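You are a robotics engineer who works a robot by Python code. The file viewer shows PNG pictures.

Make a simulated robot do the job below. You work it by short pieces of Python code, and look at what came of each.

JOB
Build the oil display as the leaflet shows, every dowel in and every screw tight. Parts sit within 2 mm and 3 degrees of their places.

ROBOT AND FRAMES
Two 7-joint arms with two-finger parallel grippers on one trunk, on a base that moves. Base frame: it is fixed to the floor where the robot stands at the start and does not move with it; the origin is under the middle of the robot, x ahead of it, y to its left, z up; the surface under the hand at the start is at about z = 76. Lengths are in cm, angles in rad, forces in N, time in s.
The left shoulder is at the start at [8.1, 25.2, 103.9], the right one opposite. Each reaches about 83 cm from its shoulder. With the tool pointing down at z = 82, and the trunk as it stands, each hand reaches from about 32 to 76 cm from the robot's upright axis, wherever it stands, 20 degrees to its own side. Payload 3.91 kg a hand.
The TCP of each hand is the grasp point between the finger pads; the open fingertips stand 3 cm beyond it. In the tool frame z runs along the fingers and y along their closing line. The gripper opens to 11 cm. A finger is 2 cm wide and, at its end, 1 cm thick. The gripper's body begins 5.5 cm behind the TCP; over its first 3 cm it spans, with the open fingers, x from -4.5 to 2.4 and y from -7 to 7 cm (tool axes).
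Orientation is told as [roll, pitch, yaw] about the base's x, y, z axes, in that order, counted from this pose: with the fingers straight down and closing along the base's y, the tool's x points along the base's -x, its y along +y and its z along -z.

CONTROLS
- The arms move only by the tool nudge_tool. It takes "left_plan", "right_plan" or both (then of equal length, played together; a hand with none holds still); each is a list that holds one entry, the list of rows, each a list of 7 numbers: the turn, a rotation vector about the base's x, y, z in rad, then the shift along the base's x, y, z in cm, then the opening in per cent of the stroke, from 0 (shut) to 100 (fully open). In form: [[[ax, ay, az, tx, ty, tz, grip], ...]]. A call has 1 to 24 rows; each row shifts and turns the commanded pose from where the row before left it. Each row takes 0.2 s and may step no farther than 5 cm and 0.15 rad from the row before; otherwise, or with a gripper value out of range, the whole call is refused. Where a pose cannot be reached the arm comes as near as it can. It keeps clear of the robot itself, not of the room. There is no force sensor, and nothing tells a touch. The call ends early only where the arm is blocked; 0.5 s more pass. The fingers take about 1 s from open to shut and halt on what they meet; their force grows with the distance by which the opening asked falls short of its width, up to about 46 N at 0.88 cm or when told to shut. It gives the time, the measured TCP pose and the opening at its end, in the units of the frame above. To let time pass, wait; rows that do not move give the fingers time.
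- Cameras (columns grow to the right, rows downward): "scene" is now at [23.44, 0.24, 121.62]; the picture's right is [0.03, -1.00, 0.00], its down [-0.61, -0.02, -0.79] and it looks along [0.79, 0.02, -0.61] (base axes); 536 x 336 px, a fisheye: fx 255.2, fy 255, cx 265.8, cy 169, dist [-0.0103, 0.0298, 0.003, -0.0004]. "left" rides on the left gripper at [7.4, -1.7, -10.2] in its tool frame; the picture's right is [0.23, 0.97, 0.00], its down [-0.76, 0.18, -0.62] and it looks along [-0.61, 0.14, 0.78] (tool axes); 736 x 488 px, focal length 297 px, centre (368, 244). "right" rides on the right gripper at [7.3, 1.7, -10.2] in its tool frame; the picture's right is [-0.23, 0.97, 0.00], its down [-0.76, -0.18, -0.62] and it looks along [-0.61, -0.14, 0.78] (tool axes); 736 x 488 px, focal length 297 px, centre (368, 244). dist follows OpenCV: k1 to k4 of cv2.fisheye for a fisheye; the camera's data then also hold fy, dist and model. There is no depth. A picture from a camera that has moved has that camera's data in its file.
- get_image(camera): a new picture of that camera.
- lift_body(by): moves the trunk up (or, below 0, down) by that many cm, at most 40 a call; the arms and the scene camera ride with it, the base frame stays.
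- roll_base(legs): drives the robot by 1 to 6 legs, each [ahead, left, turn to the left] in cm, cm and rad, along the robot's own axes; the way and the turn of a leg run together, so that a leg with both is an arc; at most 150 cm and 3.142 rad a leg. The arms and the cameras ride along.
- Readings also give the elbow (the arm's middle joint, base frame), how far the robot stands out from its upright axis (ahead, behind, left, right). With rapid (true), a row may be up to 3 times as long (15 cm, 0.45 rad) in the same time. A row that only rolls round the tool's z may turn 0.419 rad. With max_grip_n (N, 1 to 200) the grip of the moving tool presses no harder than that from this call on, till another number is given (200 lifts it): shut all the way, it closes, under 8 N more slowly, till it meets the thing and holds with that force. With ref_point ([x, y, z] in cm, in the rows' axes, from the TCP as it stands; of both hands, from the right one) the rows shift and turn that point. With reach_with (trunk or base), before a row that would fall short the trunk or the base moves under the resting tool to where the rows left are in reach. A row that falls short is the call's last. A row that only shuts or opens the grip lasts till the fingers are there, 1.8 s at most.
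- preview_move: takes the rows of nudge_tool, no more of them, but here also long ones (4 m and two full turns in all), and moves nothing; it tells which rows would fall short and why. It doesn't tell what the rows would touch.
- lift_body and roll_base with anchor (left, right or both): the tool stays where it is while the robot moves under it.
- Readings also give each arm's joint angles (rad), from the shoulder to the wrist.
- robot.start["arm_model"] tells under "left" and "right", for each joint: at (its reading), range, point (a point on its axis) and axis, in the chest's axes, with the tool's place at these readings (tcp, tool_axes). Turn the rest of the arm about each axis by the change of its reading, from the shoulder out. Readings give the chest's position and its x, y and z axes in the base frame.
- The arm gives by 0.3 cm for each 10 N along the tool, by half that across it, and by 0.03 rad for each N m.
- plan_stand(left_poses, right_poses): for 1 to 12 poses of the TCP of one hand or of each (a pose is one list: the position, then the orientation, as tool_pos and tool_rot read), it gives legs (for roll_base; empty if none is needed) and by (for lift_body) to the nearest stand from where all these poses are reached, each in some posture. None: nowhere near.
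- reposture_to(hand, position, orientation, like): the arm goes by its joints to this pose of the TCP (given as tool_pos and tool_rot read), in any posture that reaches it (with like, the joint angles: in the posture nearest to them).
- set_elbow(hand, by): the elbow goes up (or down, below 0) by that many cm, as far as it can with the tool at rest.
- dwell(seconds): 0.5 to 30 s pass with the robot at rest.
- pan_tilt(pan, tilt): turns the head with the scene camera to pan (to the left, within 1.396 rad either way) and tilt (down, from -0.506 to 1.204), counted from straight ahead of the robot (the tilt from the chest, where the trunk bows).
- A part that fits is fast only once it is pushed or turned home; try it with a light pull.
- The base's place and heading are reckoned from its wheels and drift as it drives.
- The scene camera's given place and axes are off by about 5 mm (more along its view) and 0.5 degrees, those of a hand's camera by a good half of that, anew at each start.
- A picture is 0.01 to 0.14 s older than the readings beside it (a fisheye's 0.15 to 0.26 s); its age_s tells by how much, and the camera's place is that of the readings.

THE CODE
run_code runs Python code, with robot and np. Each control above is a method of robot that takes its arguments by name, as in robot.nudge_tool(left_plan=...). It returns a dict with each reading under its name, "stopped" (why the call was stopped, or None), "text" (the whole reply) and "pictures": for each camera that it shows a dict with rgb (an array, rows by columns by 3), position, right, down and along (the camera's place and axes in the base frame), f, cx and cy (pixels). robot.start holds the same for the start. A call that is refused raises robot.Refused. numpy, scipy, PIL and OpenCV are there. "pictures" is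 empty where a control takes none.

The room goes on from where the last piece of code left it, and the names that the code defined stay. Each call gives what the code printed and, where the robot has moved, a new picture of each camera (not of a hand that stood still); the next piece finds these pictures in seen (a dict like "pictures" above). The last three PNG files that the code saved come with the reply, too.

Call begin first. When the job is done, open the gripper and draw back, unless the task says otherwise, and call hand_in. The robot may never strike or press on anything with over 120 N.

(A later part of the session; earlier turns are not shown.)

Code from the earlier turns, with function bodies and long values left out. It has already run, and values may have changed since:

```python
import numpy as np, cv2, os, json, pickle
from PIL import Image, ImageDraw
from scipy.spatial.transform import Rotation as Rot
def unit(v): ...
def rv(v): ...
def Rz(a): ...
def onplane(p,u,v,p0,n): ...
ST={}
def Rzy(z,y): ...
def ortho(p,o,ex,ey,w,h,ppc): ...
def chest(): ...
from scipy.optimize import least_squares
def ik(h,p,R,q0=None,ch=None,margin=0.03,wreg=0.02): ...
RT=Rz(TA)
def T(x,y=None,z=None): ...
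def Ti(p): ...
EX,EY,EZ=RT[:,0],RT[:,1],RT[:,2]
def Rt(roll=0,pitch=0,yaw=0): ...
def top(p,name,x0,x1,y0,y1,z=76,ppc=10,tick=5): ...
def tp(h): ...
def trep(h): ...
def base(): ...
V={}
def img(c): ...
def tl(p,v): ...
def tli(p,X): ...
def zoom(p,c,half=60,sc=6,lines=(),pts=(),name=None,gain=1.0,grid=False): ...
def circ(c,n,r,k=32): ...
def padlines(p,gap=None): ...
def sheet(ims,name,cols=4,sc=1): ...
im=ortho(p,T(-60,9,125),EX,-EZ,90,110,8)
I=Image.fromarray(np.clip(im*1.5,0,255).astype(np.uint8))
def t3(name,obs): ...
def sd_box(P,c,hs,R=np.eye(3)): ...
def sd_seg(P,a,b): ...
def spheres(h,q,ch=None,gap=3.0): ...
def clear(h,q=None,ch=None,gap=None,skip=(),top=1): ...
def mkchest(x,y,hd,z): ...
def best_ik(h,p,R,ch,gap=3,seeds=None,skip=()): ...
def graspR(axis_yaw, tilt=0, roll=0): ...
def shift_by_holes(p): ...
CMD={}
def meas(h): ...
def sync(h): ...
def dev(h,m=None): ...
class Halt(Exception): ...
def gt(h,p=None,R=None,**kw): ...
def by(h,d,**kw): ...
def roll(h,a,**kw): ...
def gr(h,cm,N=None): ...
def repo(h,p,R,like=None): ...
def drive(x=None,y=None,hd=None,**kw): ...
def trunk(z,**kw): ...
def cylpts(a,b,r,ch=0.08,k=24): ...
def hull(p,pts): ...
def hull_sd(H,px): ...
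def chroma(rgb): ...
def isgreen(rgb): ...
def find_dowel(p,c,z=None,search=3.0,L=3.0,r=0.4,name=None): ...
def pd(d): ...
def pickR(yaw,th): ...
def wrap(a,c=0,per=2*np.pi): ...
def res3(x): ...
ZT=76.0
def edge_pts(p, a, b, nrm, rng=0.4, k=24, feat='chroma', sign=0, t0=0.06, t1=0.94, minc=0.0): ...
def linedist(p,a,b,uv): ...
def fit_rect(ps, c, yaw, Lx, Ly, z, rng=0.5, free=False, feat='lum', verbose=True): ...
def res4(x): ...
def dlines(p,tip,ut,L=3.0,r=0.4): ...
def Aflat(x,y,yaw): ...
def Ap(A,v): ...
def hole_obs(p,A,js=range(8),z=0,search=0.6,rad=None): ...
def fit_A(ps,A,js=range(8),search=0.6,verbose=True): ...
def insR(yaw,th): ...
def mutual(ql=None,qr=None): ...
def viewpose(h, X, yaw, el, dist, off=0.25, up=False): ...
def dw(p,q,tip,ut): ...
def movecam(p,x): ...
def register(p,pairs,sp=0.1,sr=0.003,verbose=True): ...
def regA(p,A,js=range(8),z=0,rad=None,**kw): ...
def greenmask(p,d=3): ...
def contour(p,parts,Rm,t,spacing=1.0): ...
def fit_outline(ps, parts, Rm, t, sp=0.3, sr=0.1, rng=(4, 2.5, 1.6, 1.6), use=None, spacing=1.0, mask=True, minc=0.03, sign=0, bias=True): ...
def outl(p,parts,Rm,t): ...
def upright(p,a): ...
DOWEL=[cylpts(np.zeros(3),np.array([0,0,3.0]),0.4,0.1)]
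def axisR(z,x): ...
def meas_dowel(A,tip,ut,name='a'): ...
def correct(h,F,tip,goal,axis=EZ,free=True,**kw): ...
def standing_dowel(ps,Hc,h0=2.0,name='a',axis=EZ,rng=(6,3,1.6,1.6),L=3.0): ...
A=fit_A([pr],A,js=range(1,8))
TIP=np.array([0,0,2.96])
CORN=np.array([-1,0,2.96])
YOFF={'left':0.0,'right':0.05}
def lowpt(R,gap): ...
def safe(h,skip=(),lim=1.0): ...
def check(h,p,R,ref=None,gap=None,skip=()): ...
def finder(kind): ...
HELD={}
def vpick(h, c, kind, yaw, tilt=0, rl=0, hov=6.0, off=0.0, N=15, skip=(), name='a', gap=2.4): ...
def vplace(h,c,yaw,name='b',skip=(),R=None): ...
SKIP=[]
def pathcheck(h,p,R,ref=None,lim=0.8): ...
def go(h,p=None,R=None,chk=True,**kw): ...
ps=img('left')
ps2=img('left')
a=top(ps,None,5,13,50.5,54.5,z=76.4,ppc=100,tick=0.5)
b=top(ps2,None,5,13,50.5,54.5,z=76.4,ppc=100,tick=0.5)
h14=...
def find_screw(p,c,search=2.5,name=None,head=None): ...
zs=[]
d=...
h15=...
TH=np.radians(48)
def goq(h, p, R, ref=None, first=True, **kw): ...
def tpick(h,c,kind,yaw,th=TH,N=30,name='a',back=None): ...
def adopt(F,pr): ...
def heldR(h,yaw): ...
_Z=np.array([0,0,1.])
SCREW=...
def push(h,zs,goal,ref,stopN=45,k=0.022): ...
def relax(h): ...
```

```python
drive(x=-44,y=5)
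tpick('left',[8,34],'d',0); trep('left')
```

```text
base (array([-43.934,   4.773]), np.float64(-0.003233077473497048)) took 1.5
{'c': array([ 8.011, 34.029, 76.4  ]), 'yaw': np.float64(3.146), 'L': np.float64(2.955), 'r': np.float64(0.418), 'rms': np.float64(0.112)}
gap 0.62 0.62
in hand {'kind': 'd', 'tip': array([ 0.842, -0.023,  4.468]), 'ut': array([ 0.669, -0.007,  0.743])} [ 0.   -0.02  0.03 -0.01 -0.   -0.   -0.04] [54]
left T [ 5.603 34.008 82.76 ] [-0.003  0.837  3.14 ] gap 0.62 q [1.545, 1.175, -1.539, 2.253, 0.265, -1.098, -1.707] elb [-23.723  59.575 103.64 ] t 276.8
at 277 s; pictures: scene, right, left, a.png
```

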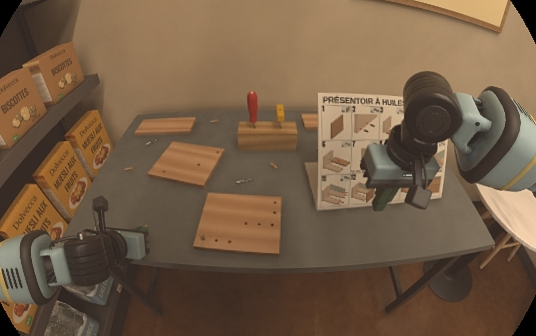

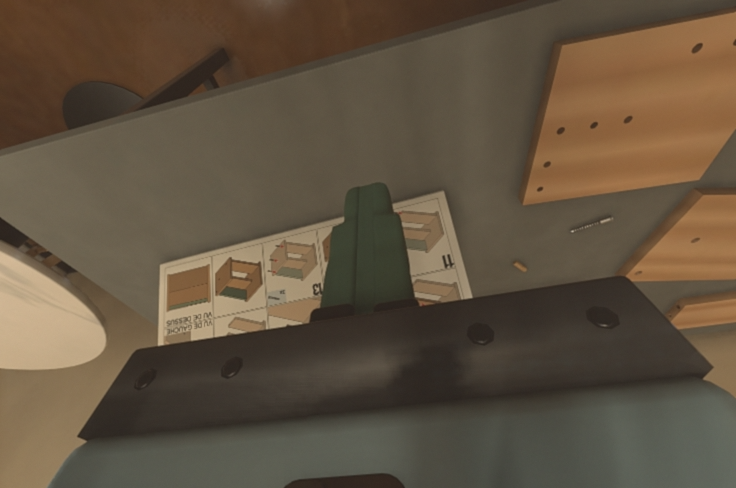

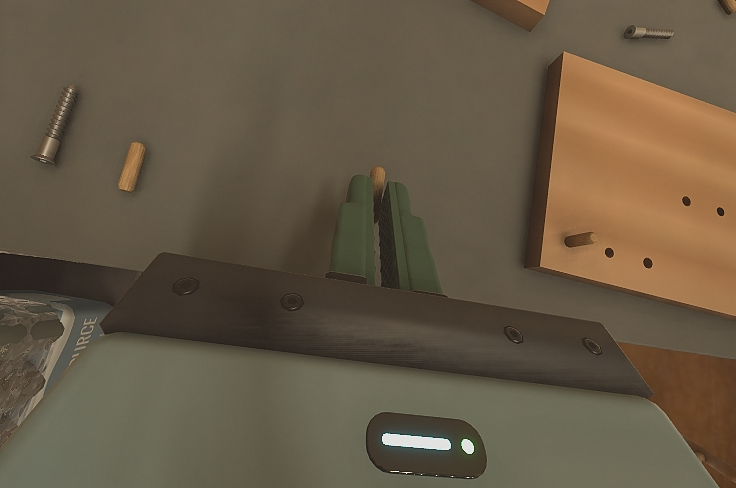

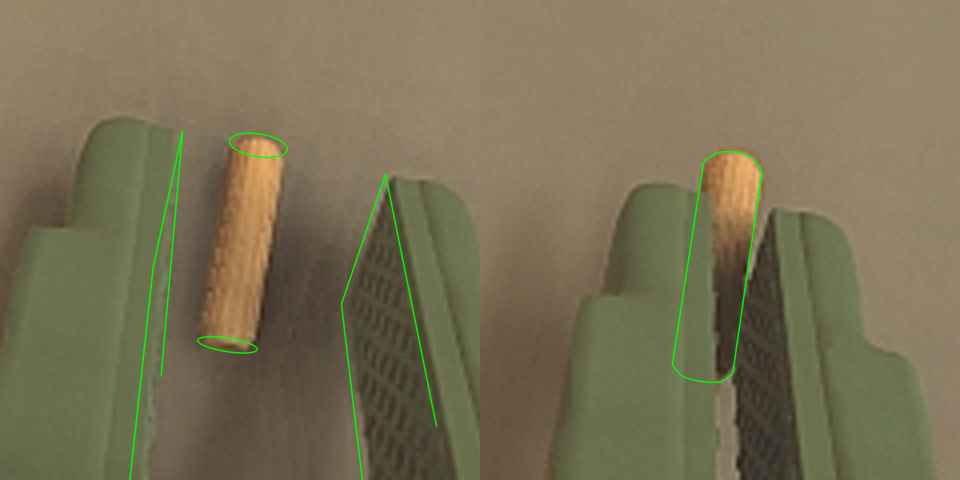

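```python
h16=r'''
def servo(h,goal,regf,zs=(2.5,1.0,0.35),name='a'):
    tip=HELD[h]['tip']; go(h,goal+[0,0,zs[0]],ref=tip)
    for z in zs[1:]:
        p=regf(img(h)); e=goal+[0,0,z]-tl(p,tip); print(' move',(e@RT).round(2)); go(h,CMD[h][0]+e,step=1.0,chk=False)
    p=regf(img(h)); e=tl(p,tip)-goal; print(' rest',(e@RT).round(3))
    parts=DOWEL if HELD[h]['kind']=='d' else SCREW
    if name: sheet([upright(p,zoom(p,goal+[0,0,0.8],(50,40),6,outl(p,parts,Rzy(-p['tR']@HELD[h]['ut'],p['tR'][:,1]),tl(p,tip))+[circ(goal,EZ,0.4)],gain=1.5))],name)
    go(h,CMD[h][0]+[0,0,0.15]-e,chk=False,free=False); return CMD[h][0]+CMD[h][1]@tip-[0,0,0.15]
def press(h,goal,yaw,z0,zs,stopN=48,off=(0,0,0),R=None):
    ref=TIP+[0,YOFF[h],0]+np.array(off); gr(h,0,N=200)
    go(h,goal+[0,0,z0+2],Rt(0,0,yaw) if R is None else R,ref=ref); go(h,goal+[0,0,z0+0.3],ref=ref)
    o=push(h,zs,goal,ref,stopN,k=0.03); go(h,goal+[0,0,z0+1],ref=ref,free=False,chk=False); return o
'''
open('h16.py','w').write(h16); exec(h16)
h='left'; p=img(h); A=fit_A([p],A,range(1,8)); H2=Ap(A,[8.4,2.2,0])
by(h,[0,0,7]); goq(h,H2+[0,0,7],heldR(h,-0.4),ref=HELD[h]['tip']); trep(h)
G=servo(h,H2,lambda p:regA(p,A,[1,3,4,5,6,7]))
o=push(h,[-0.2,-0.5,-0.8,-1.1,-1.3],G,HELD[h]['tip'],30)
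```

```text
A [ 6.49  21.813 77.6  ] yaw -1.6313 shift [0.134 0.055 0.005] n [1, 2, 3, 4] rms 0.15
left T [ 6.043 14.276 88.49 ] [ 0.008 -0.73  -0.407] gap 0.62 q [1.365, 0.621, -1.079, 2.192, 0.534, -1.454, 0.883] elb [-14.357  47.545  94.14 ] t 282.1
 reg left 6 [ 0.1  -0.01 -0.01] [ 0.002 -0.     0.003] rms 0.09
 move [-0.25 -0.05 -1.52]
 reg left 5 [ 0.1  -0.1  -0.06] [0.001 0.001 0.001] rms 0.05
 move [ 0.04  0.05 -0.59]
 reg left 5 [ 0.14 -0.08 -0.02] [0.    0.    0.002] rms 0.06
 rest [-0.019 -0.033  0.402]
  cmd -0.20 at -0.18  1 N [0.12 0.  ];  cmd -0.50 at -0.28  9 N [ 0.04 -0.05];  cmd -0.80 at -0.50  13 N [0.06 0.03];  cmd -1.10 at -0.64  21 N [ 0.04 -0.  ];  cmd -1.30 at -0.71  26 N [ 0.13 -0.08];
at 288 s; pictures: scene, left, a.png
```

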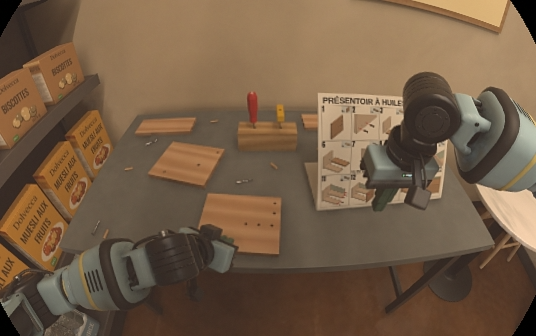

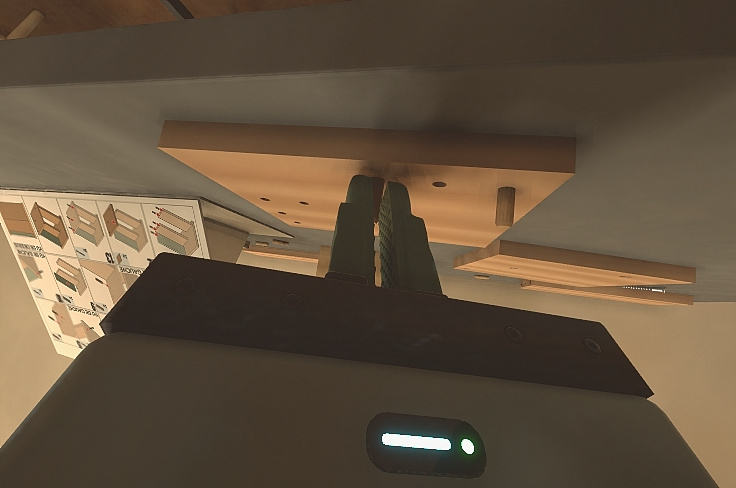

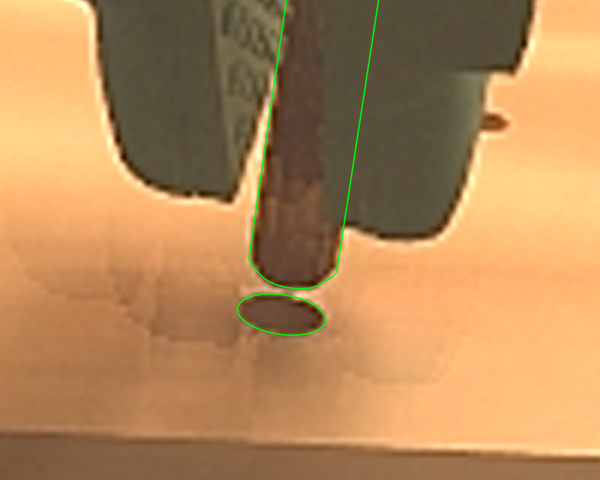

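```python
relax(h); gr(h,2.5); by(h,[-1.5,0.6,4],chk=False)
o=press(h,G,-0.4,2.3,[1.6,1.2,0.9,0.6,0.35]); by(h,[0,0,6]); trep(h)
p=regA(img(h),A,[1,3,4,5,6,7]); standing_dowel([p],H2,1.8,name=None); 
```

```text
cmd 1.60 at 2.21  20 N [0.05 0.  ];  cmd 1.20 at 2.09  29 N [-0.01  0.04];  cmd 0.90 at 1.88  32 N [ 0.06 -0.05];  cmd 0.60 at 1.88  42 N [ 0.07 -0.14];  cmd 0.35 at 1.89  51 N [ 0.13 -0.11];
left T [ 7.985 13.174 89.89 ] [ 0.003  0.    -0.395] gap 0.0 q [1.78, 0.386, -1.255, 1.628, 1.306, -1.785, 0.778] elb [ -6.539  39.96  103.25 ] t 296.5
 reg left 6 [ 0.4  -0.14 -0.03] [-0.    -0.001  0.005] rms 0.07
stands out 1.86 [-0.   -0.01  0.06  0.    0.    0.   -1.42] [25]
at 296 s; pictures: scene, left
```

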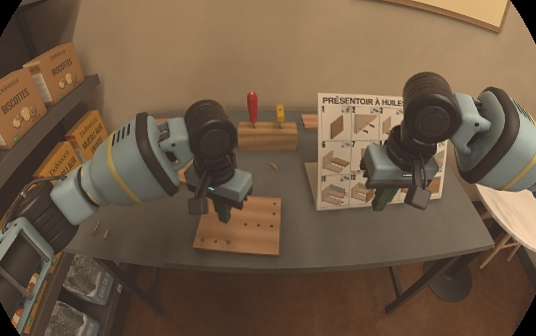

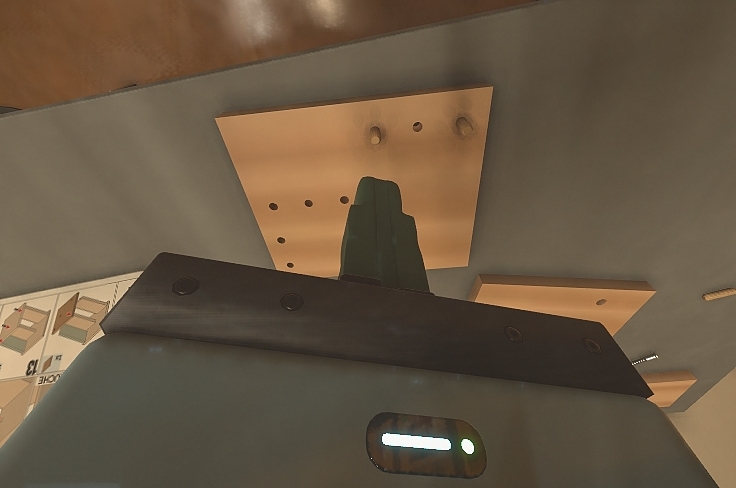

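```python
gt('left',[8,30,100],Rt(0,-0.2,0)); gt('right',[6,-14,102],Rt(0,-0.2,0))
drive(x=-27,y=3)
SLOT=[[9.5,-9-3.4*i] for i in range(9)]
gr('right',3.2); gt('right',[24,8,96],Rt(0,0,0.3)); goq('right',T(26,10,92),graspR(1.85)); trep('right')
vpick('right',[29,11],'s',1.85,off=0.5)
gt('right',[20,4,90]); goq('right',T(10,-6,88),graspR(3.0)); p=vplace('right',SLOT[0],np.pi); trep('right')
```

```text
base (array([-27.589,   2.884]), np.float64(0.007766922526502962)) took 2.0
right T [26.034  9.92  91.93 ] [0.004 0.001 1.851] gap 3.16 q [2.012, -0.04, -1.501, 1.176, 1.494, -1.618, -0.637] elb [ 12.53  -17.437 110.26 ] t 306.0
{'c': array([29.275, 11.425, 76.4  ]), 'yaw': np.float64(1.875), 'score': np.float32(0.181)}
gap 0.64 0.64
right T [ 8.981 -9.006 84.2  ] [ 0.001  0.003 -3.141] gap 2.22 q [1.902, 0.648, -1.681, 2.251, 1.328, -1.492, -1.52] elb [  7.587 -39.641 106.32 ] t 320.5
at 321 s; pictures: scene, right, left, a.png, b.png
```

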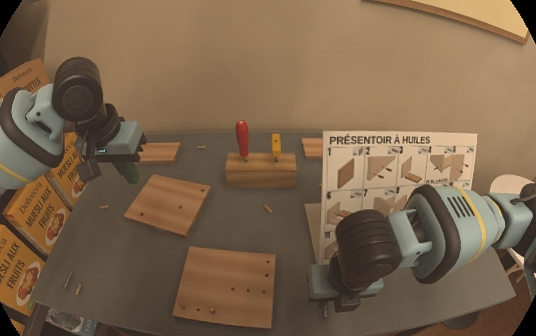

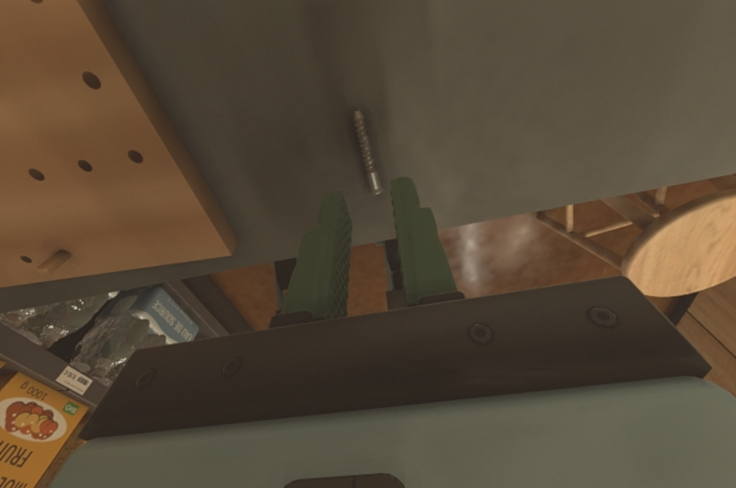

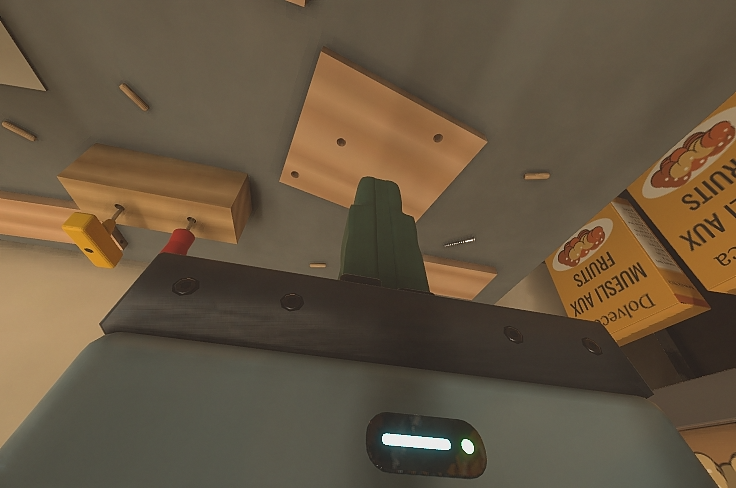

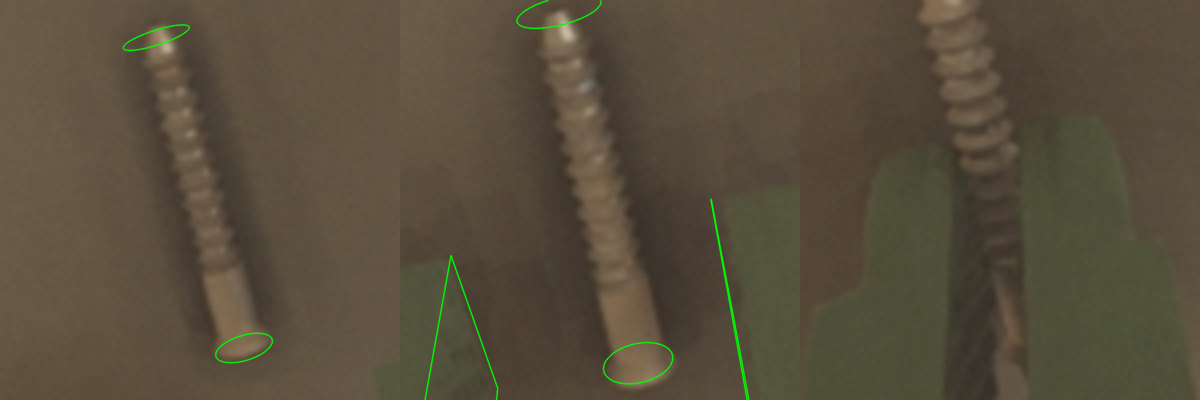

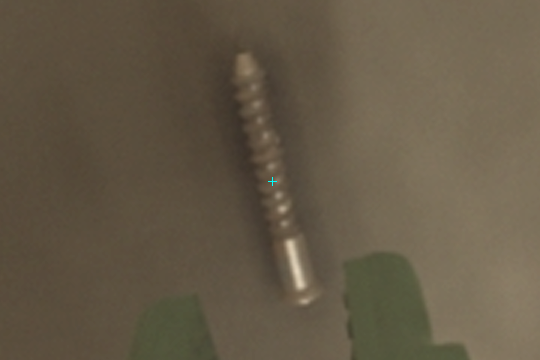

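```python
by('right',[-2,-8,12]); goq('right',T(8,-22,102),Rt(0,-0.2,0))
gt('left',[28,10,95],graspR(0.3))
vpick('left',[35.7,2.9],'d',0.7)
gt('left',[24,20,90]); gt('left',[10,42,88],graspR(0)); vplace('left',[8,44.5],0,name=None)
gt('left',[28,48,90],graspR(-0.8)); vpick('left',[34,51.2],'d',-1.3,name='b')
gt('left',[12,42,88],graspR(0)); vplace('left',[8,41],0,name=None); trep('left')
```

```text
PATH left (0.6, 'key', 'body', 5, 5) to [36.847  3.866 82.5  ]
Traceback (most recent call last):
  File "code53", line 4, in <module>
    vpick('left',[35.7,2.9],'d',0.7)
    ~~~~~^^^^^^^^^^^^^^^^^^^^^^^^^^^
Halt
at 328 s; pictures: scene, right, left
```

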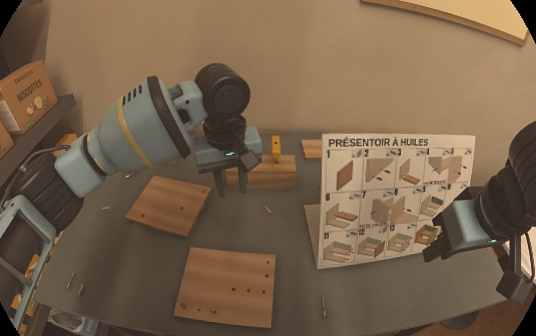

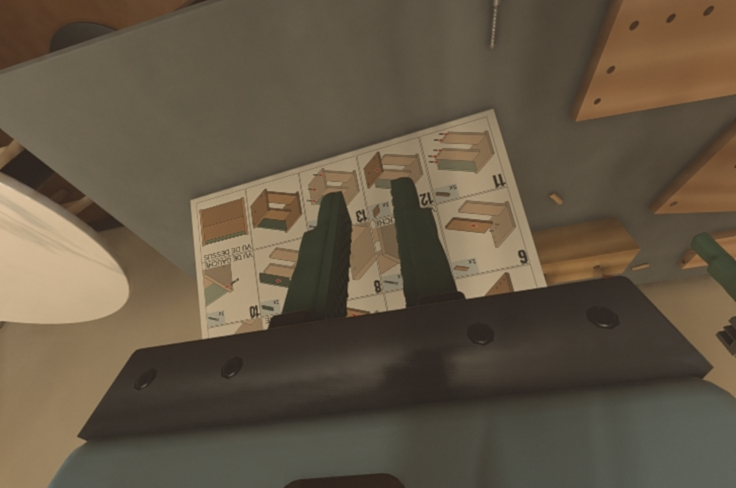

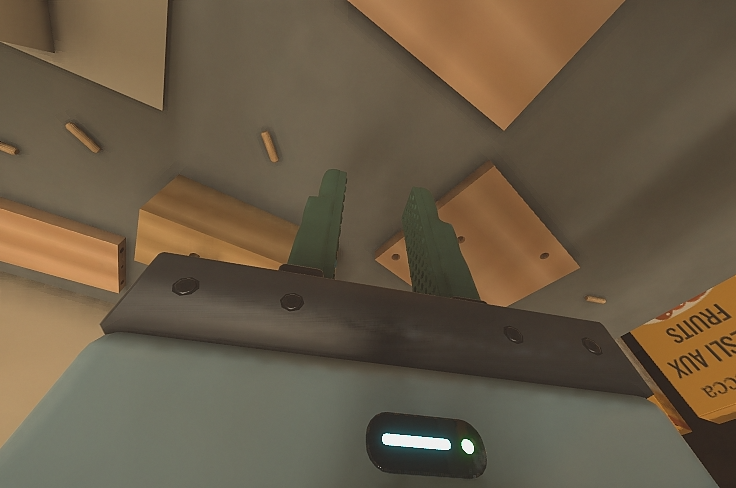

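```python
vpick('left',[35.7,2.9],'d',0.7,tilt=0.22,hov=4)
gt('left',[24,20,90]); gt('left',[10,42,88],graspR(0,0.22)); vplace('left',[8,44.5],0,name=None)
gt('left',[28,48,90],graspR(-0.8)); vpick('left',[34,51.2],'d',-1.3,name='b')
gt('left',[12,42,88],graspR(0)); vplace('left',[8,41],0,name=None); trep('left')
```

```text
PATH left (-0.2, 'leaflet', 'cam', 6, 6) to [36.152  3.281 80.731]
Traceback (most recent call last):
  File "code54", line 2, in <module>
    vpick('left',[35.7,2.9],'d',0.7,tilt=0.22,hov=4)
    ~~~~~^^^^^^^^^^^^^^^^^^^^^^^^^^^^^^^^^^^^^^^^^^^
Halt
at 328 s; pictures: scene
```

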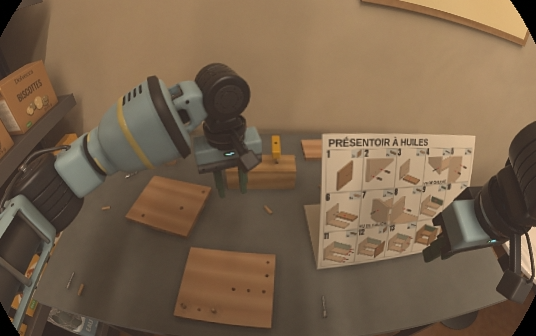

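```python
src=open('h12.py').read().replace("def vpick(h,c,kind,yaw,tilt=0,rl=0,hov=6.0,","def vpick(h,c,kind,yaw,tilt=0,rl=0,mis=0,fw=1.5,hov=6.0,").replace("R[:,0]@RT*-1.5","R[:,0]@RT*-fw").replace("y=wrap(d['yaw'],yaw,np.pi); pd(d)","y=wrap(d['yaw']+mis,yaw,np.pi); pd(d)")
open('h12.py','w').write(src); exec(src); exec(h14)
def survey(h,c,yaws,tilts,chs=(None,),hov=4,top=4,seeds=None,gap=3):
    res=[]
    for ch in chs:
        C=None if ch is None else mkchest(*ch)
        for yaw in yaws:
            for tilt in tilts:
                R=graspR(yaw,tilt); pt=T(c[0],c[1],ZT+0.06-lowpt(R,2.4))-R@TIP
                sd=seeds or [[2,0.3,-1.4,1.2,1.5,-1.2,np.clip(1+wrap(yaw)*(1 if h=='left' else -1),-2.8,2.8)]]
                b=best_ik(h,pt,R,C,gap,seeds=sd)
                if not b: continue
                q2,e=ik(h,pt-R[:,2]*hov,R,b[1],C)
                if e>0.1: continue
                res.append((min(b[0],clear(h,q2,C,gap)),ch,round(yaw,2),tilt,b[1].round(2)))
    res.sort(key=lambda r:-r[0][0])
    for r in res[:top]: print('  ',r)
    return res
_=survey('left',[35.7,2.9],[0.3,0.5,0.7,0.7-np.pi,1.1-np.pi],[-0.2,0,0.15,0.3])
```

```text
((2.8, 'leaflet', 'cam'), None, 0.3, 0.3, array([ 1.86, -0.01, -1.73,  1.  ,  1.17, -1.28,  1.42]))
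   ((2.6, 'key', 'body'), None, 0.3, 0.15, array([ 1.84, -0.06, -1.66,  0.82,  1.32, -1.31,  1.23]))
   ((2.0, 'leaflet', 'wrist'), None, -2.44, -0.2, array([ 1.84, -0.12, -1.68,  0.74,  1.28, -1.36, -1.51]))
   ((1.3, 'key', 'body'), None, -2.44, 0, array([ 1.82, -0.17, -1.58,  0.51,  1.43, -1.38, -1.75]))
at 328 s; pictures: none, as the robot has not moved
```

```python
vpick('left',[35.7,2.9],'d',0.35,tilt=0.22,mis=-0.35,fw=0,hov=4,gap=2.6)
gt('left',[24,20,90]); gt('left',[10,42,88],graspR(0,0.22)); vplace('left',[8,44.5],0,name=None)
gt('left',[28,48,90],graspR(-0.8)); vpick('left',[34,51.2],'d',-1.3,name='b')
gt('left',[12,42,88],graspR(0)); vplace('left',[8,41],0,name=None); trep('left')
```

```text
{'c': array([36.004,  2.926, 76.4  ]), 'yaw': np.float64(-2.463), 'L': np.float64(2.892), 'r': np.float64(0.417), 'rms': np.float64(0.104)}
gap 0.64 0.64
{'c': array([34.026, 51.344, 76.4  ]), 'yaw': np.float64(1.856), 'L': np.float64(2.959), 'r': np.float64(0.429), 'rms': np.float64(0.097)}
gap 0.62 0.62
left T [ 7.993 40.955 84.07 ] [-0.001 -0.005  0.002] gap 2.23 q [1.613, 1.463, -1.412, 2.276, 1.34, -1.379, 0.831] elb [-14.528  61.203 109.3  ] t 358.4
at 358 s; pictures: scene, left, a.png, b.png
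```

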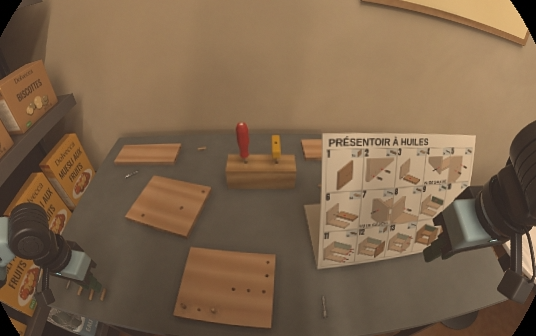

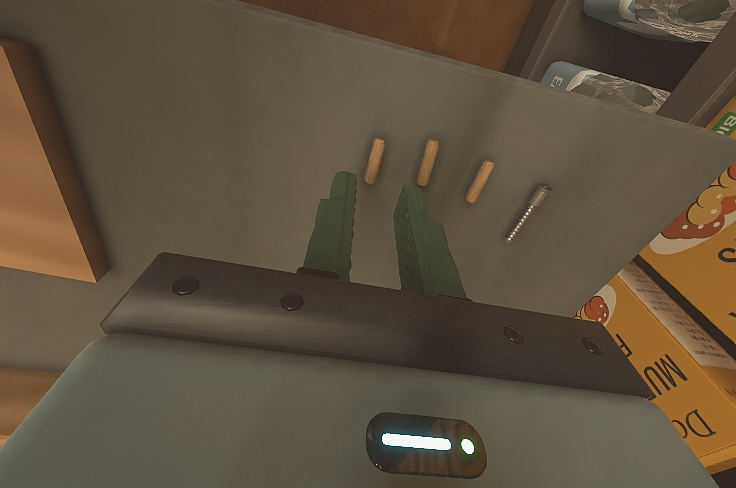

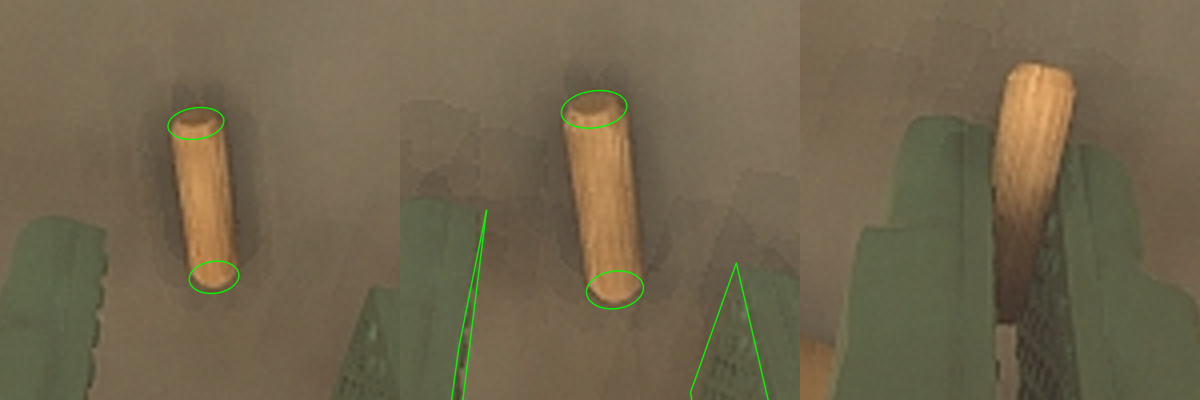

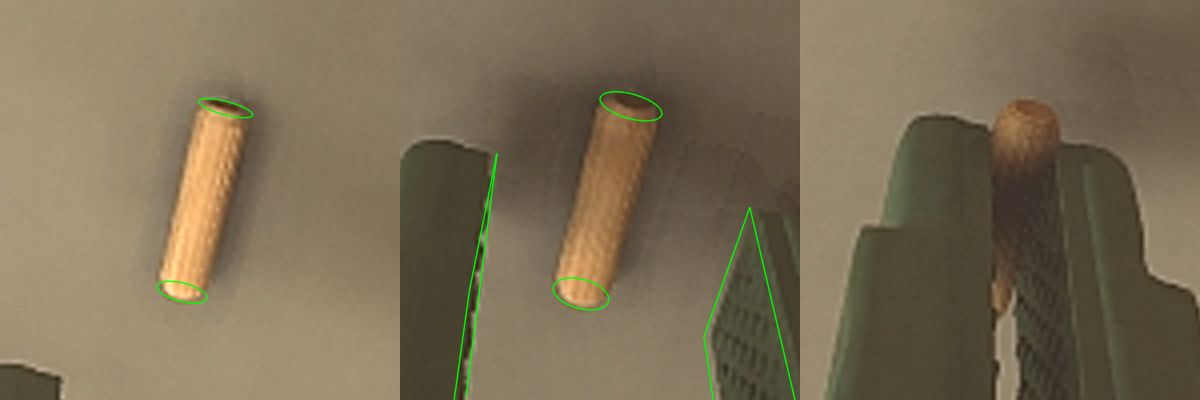

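```python
h17=r'''
def travel(h,z=113,ahead=36,side=22):
    b,hd=base(); s_=1 if h=='left' else -1
    p=Ti(CMD[h][0]); 
    if p[2]<z-8: gt(h,[p[0],p[1],min(z,p[2]+12)])
    goq(h,T(np.r_[b,z]+Rz(hd)@[ahead,s_*side,0]),Rt(0,-0.35,hd))
def drivechk(x=None,y=None,hd=None,lim=1.5):
    b,h0=base(); x=b[0] if x is None else x; y=b[1] if y is None else y; h1=h0 if hd is None else hd; c,Rc=chest(); B=T(b[0],b[1],0); worst=(99,)
    for t in np.linspace(0,1,12):
        for Bn,a in ((B+t*(T(x,y,0)-B),0),(T(x,y,0),t*(h1-h0))):
            ch=(Bn+Rz(a)@(c-B),Rz(a)@Rc)
            for h in ('left','right'): worst=min(worst,clear(h,None,ch,skip=SKIP)+(h,))
    if worst[0]<lim: print('DRIVE',worst); raise Halt()
    return drive(x,y,hd)
'''
open('h17.py','w').write(h17); exec(h17)
travel('left'); travel('right')
drivechk(-12,10)
_=survey('left',[48.8,47.2],[-0.92],[0,0.2]); _=survey('left',[61.7,25.5],[1.85-np.pi,-0.95],[0,0.2,0.4])
```

```text
base (array([-12.234,   9.825]), np.float64(-0.00023307747349704533)) took 1.8
   ((7.9, 'table', 'body'), None, -0.92, 0, array([ 1.83,  0.76, -1.59,  1.16,  1.48, -1.34, -0.51]))
   ((7.7, 'table', 'body'), None, -0.92, 0.2, array([ 1.76,  0.88, -1.5 ,  1.26,  1.54, -1.18, -0.56]))
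   ((3.5, 'wall', 'body'), None, -0.95, 0.4, array([ 1.78,  0.17, -1.36,  0.47,  1.57, -1.09, -0.75]))
at 365 s; pictures: scene, right, left
```

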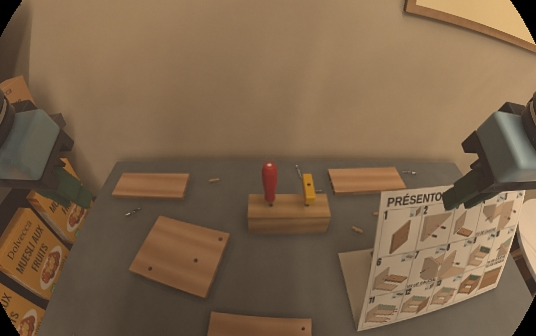

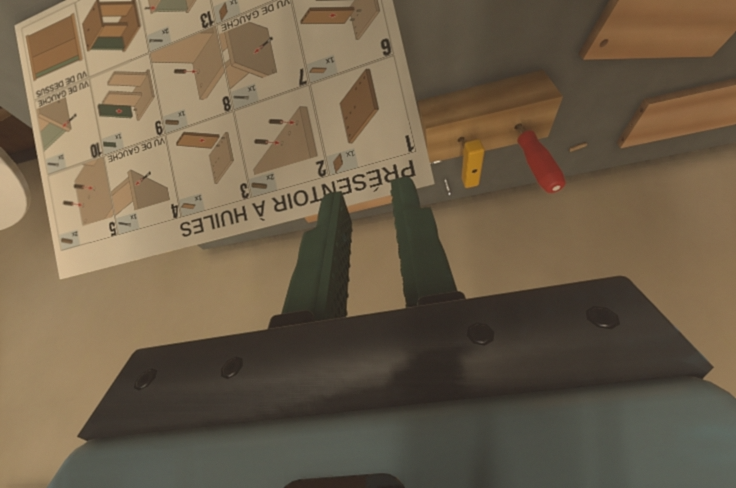

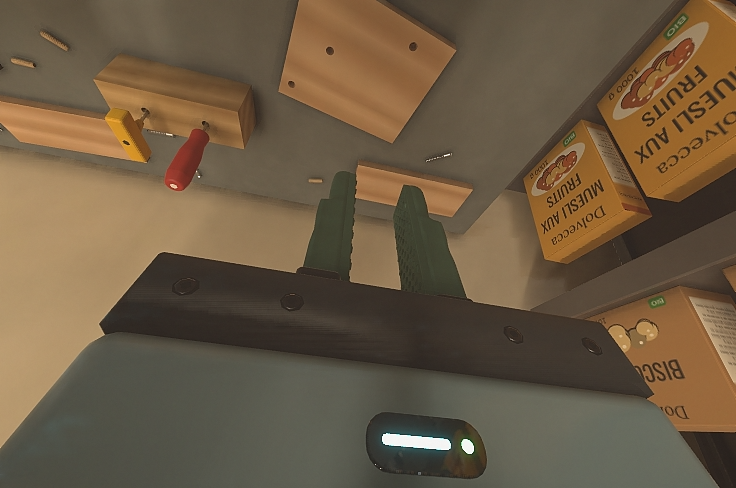

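```python
gt('left',[42,44,92],graspR(-0.92)); vpick('left',[48.8,47.2],'s',-0.92,off=-0.5)
gt('left',[32,42,92],graspR(-0.3)); drivechk(-32,0)
gt('left',[10,52,88],graspR(0)); p=vplace('left',[9.5,56.3],0); trep('left'); print(clear('left'))
```

```text
{'c': array([48.625, 48.025, 76.4  ]), 'yaw': np.float64(2.25), 'score': np.float32(0.244)}
gap 0.59 0.59
base (array([-32.141,   0.267]), np.float64(-0.00023307747349704533)) took 1.5
left T [ 9.272 56.237 84.1  ] [-0.001  0.003 -0.001] gap 2.2 q [1.698, 1.508, -1.433, 1.686, 1.522, -1.344, 0.175] elb [-20.631  58.654 110.07 ] t 384.2
(9.2, 'store', 'elbow')
at 384 s; pictures: scene, right, left, a.png, b.png
```

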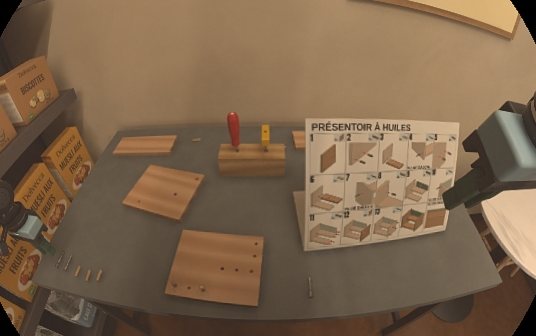

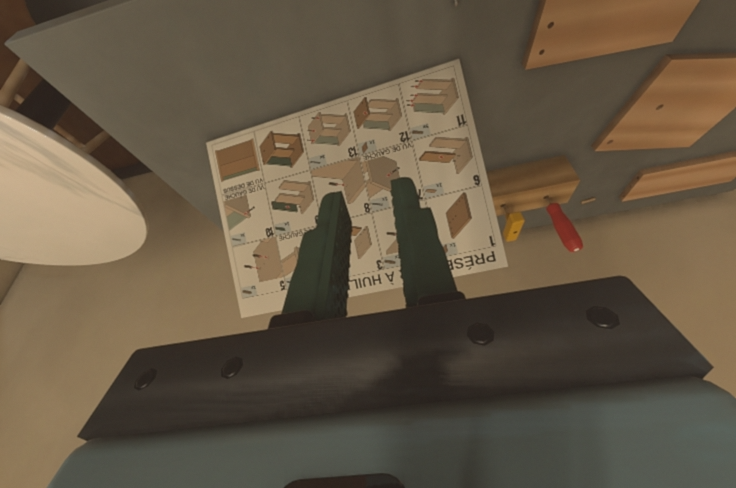

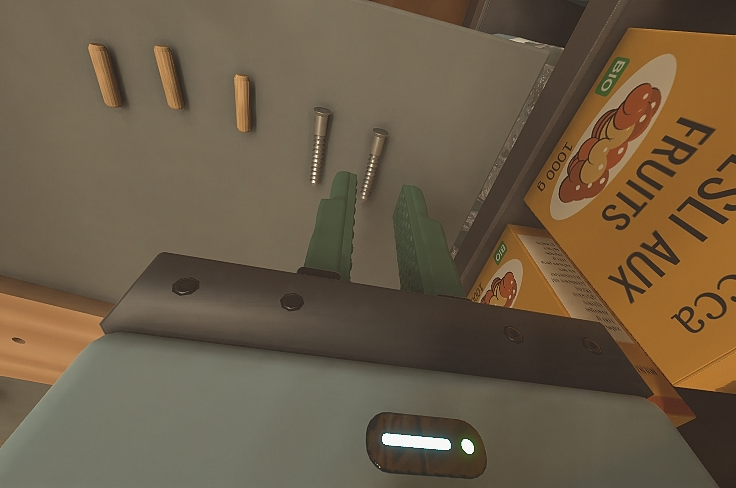

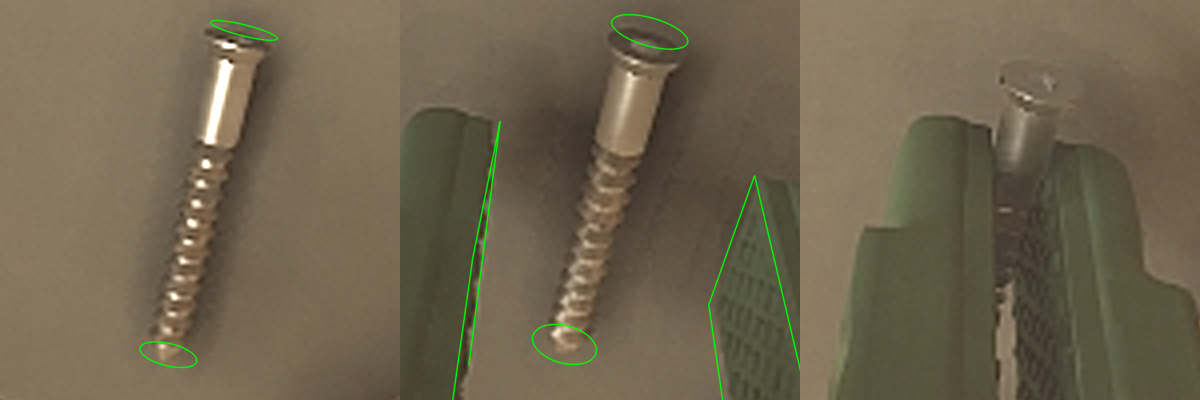

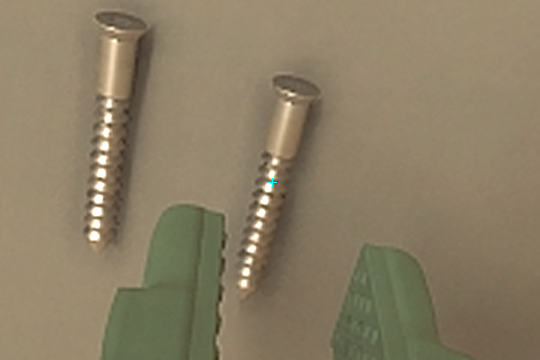

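```python
by('left',[3,-6,10]); travel('left'); drivechk(-9,2)
pv_,Rv_=viewpose('left',T(-2,8,80),-1.85,0.3,42,off=0.3); print(check('left',pv_,Rv_),Ti(pv_))
goq('left',pv_,Rv_); p=img('left'); trep('left')
im=ortho(p,T(-30,10,110),EX,-EZ,60,55,14); I=Image.fromarray(np.clip(im*1.6,0,255).astype(np.uint8)); d=ImageDraw.Draw(I)
for x in range(-30,30,5): d.text(((x+30)*14,5),'|%d'%x,fill='yellow')
for z in range(60,110,5): d.text((5,(110-z)*14-5),'-%d'%z,fill='yellow')
I.save('a.png')
```

```text
base (array([-8.947,  2.034]), np.float64(0.0037669225265029582)) took 2.1
(np.float64(0.00041903043251645064), (11.4, 'store', 'upper'), array([ 2.11,  2.1 , -1.96,  2.47,  2.27, -1.37, -1.67])) [ 7.473 33.629 92.572]
DEV left [15.304 -7.139 15.908] [ 0.72  -0.39   0.259] ['left hand out of reach, approached as far as the arm can: row 3 (row 3: joint 4 at its end (1 is at the shoulder); short by 3.5 cm and 0.122 rad)']
left T [ 22.777  26.49  108.48 ] [ 0.26  -0.18  -1.729] gap 2.2 q [2.25, 1.243, -1.124, 2.517, 1.953, -1.609, -0.368] elb [ 10.435  57.987 116.05 ] t 393.4
Traceback (most recent call last):
  File "code59", line 4, in <module>
    goq('left',pv_,Rv_); p=img('left'); trep('left')
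    ~~~^^^^^^^^^^^^^^^^
Halt
at 393 s; pictures: scene, right, left
```

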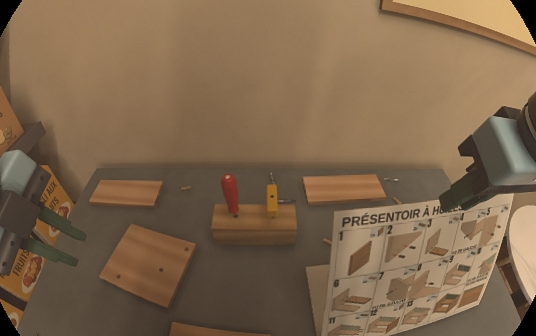

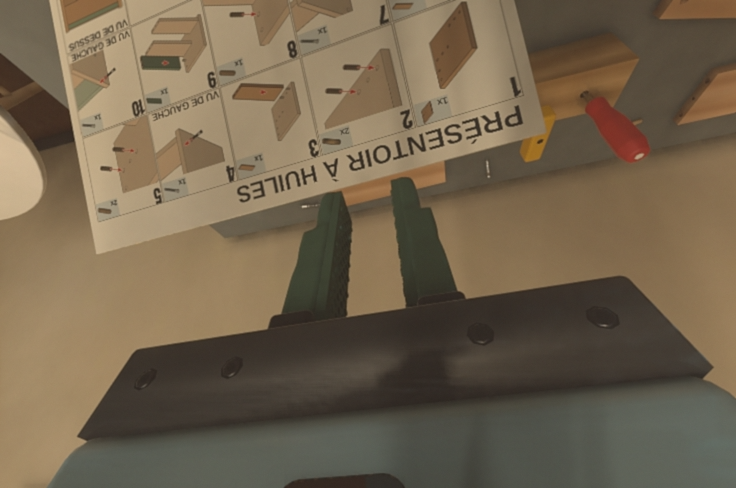

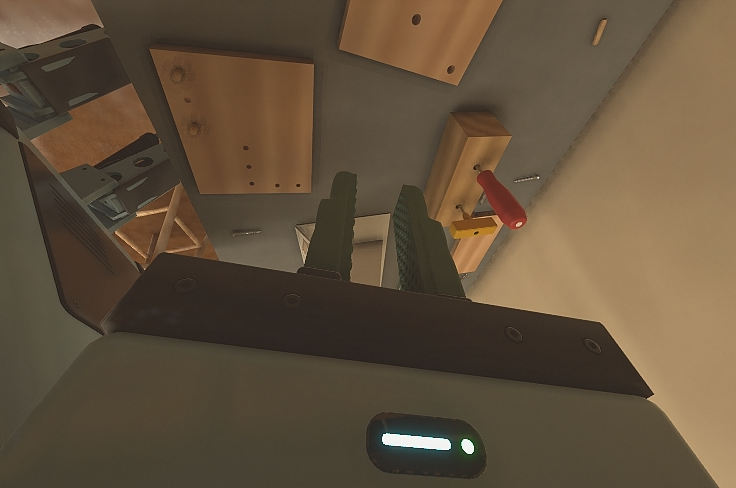

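```python
p=img('left'); zoom(p,[110,180],(110,160),3,grid=True,gain=1.6,name='a')
def symm(a,b,y0=2.03):
    f=lambda w:(Ti(onplane(p,*a,T(0,y0+w[0],0),EY))-Ti(onplane(p,*b,T(0,y0-w[0],0),EY)))[[0,2]]
    s_=least_squares(f,[8.]); print(Ti(onplane(p,*a,T(0,y0+s_.x[0],0),EY)),s_.fun)
symm((19,141),(142,268)); symm((131,84),(185,184))
```

```text
[-8.578 14.535 81.922] [-0.83   0.664]
[-3.895 12.082 62.713] [-0.859  0.369]
at 393 s; pictures: a.png
```

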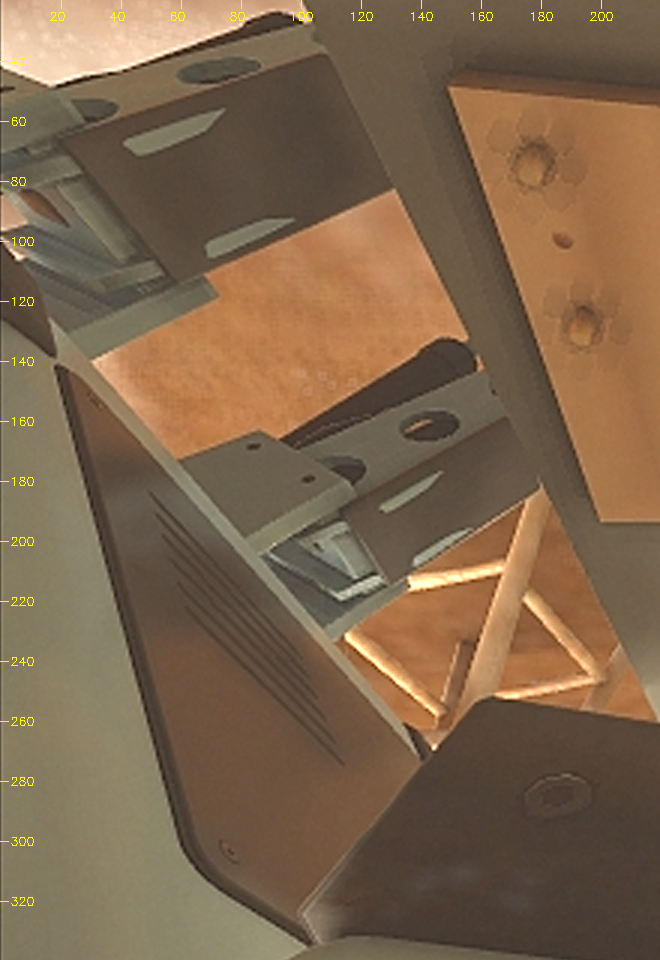

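```python
gt('left',[36,30,104],graspR(-0.8,0.2)); drivechk(-5,8)
_=survey('left',[61.7,25.5],[1.85-np.pi,-1.0],[0,0.2,0.4])
gt('left',[52,30,94],graspR(-1.1,0.3)); trep('left')
vpick('left',[61.7,25.5],'d',-1.15,tilt=0.3,mis=0.15,fw=0.5,hov=4)
gt('left',[50,30,92]); gt('left',[38,36,94],graspR(-0.3,0.3)); drivechk(-32,3)
gt('left',[10,38,88],graspR(0,0.3)); vplace('left',[8,37.5],0); trep('left')
```

```text
base (array([-4.962,  8.4  ]), np.float64(0.009766922526502964)) took 1.0
   ((3.3, 'wall', 'body'), None, -1.0, 0.4, array([ 1.74,  0.5 , -1.46,  1.11,  1.51, -1.04, -0.45]))
   ((2.3, 'wall', 'body'), None, -1.29, 0.4, array([ 1.73,  0.44, -1.39,  0.95,  1.61, -1.15, -0.89]))
   ((2.2, 'wall', 'body'), None, -1.0, 0.2, array([ 1.8 ,  0.37, -1.52,  0.95,  1.48, -1.21, -0.44]))
   ((1.7, 'wall', 'body'), None, -1.29, 0.2, array([ 1.79,  0.33, -1.49,  0.86,  1.53, -1.26, -0.8 ]))
left T [51.977 29.943 94.17 ] [ 0.004 -0.298 -1.096] gap 2.2 q [1.972, 0.794, -1.429, 1.646, 1.587, -1.365, -0.265] elb [ 26.747  55.668 109.97 ] t 398.5
{'c': array([61.445, 26.696, 76.4  ]), 'yaw': np.float64(1.858), 'L': np.float64(2.802), 'r': np.float64(0.411), 'rms': np.float64(0.095)}
gap 0.61 0.61
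base (array([-31.659,   2.806]), np.float64(0.007766922526502962)) took 2.2
left T [ 7.719 37.414 84.42 ] [-0.004 -0.299  0.001] gap 2.23 q [1.656, 1.401, -1.494, 2.342, 1.035, -1.222, 1.025] elb [-17.656  60.532 109.01 ] t 417.0
at 417 s; pictures: scene, right, left, a.png, b.png
```

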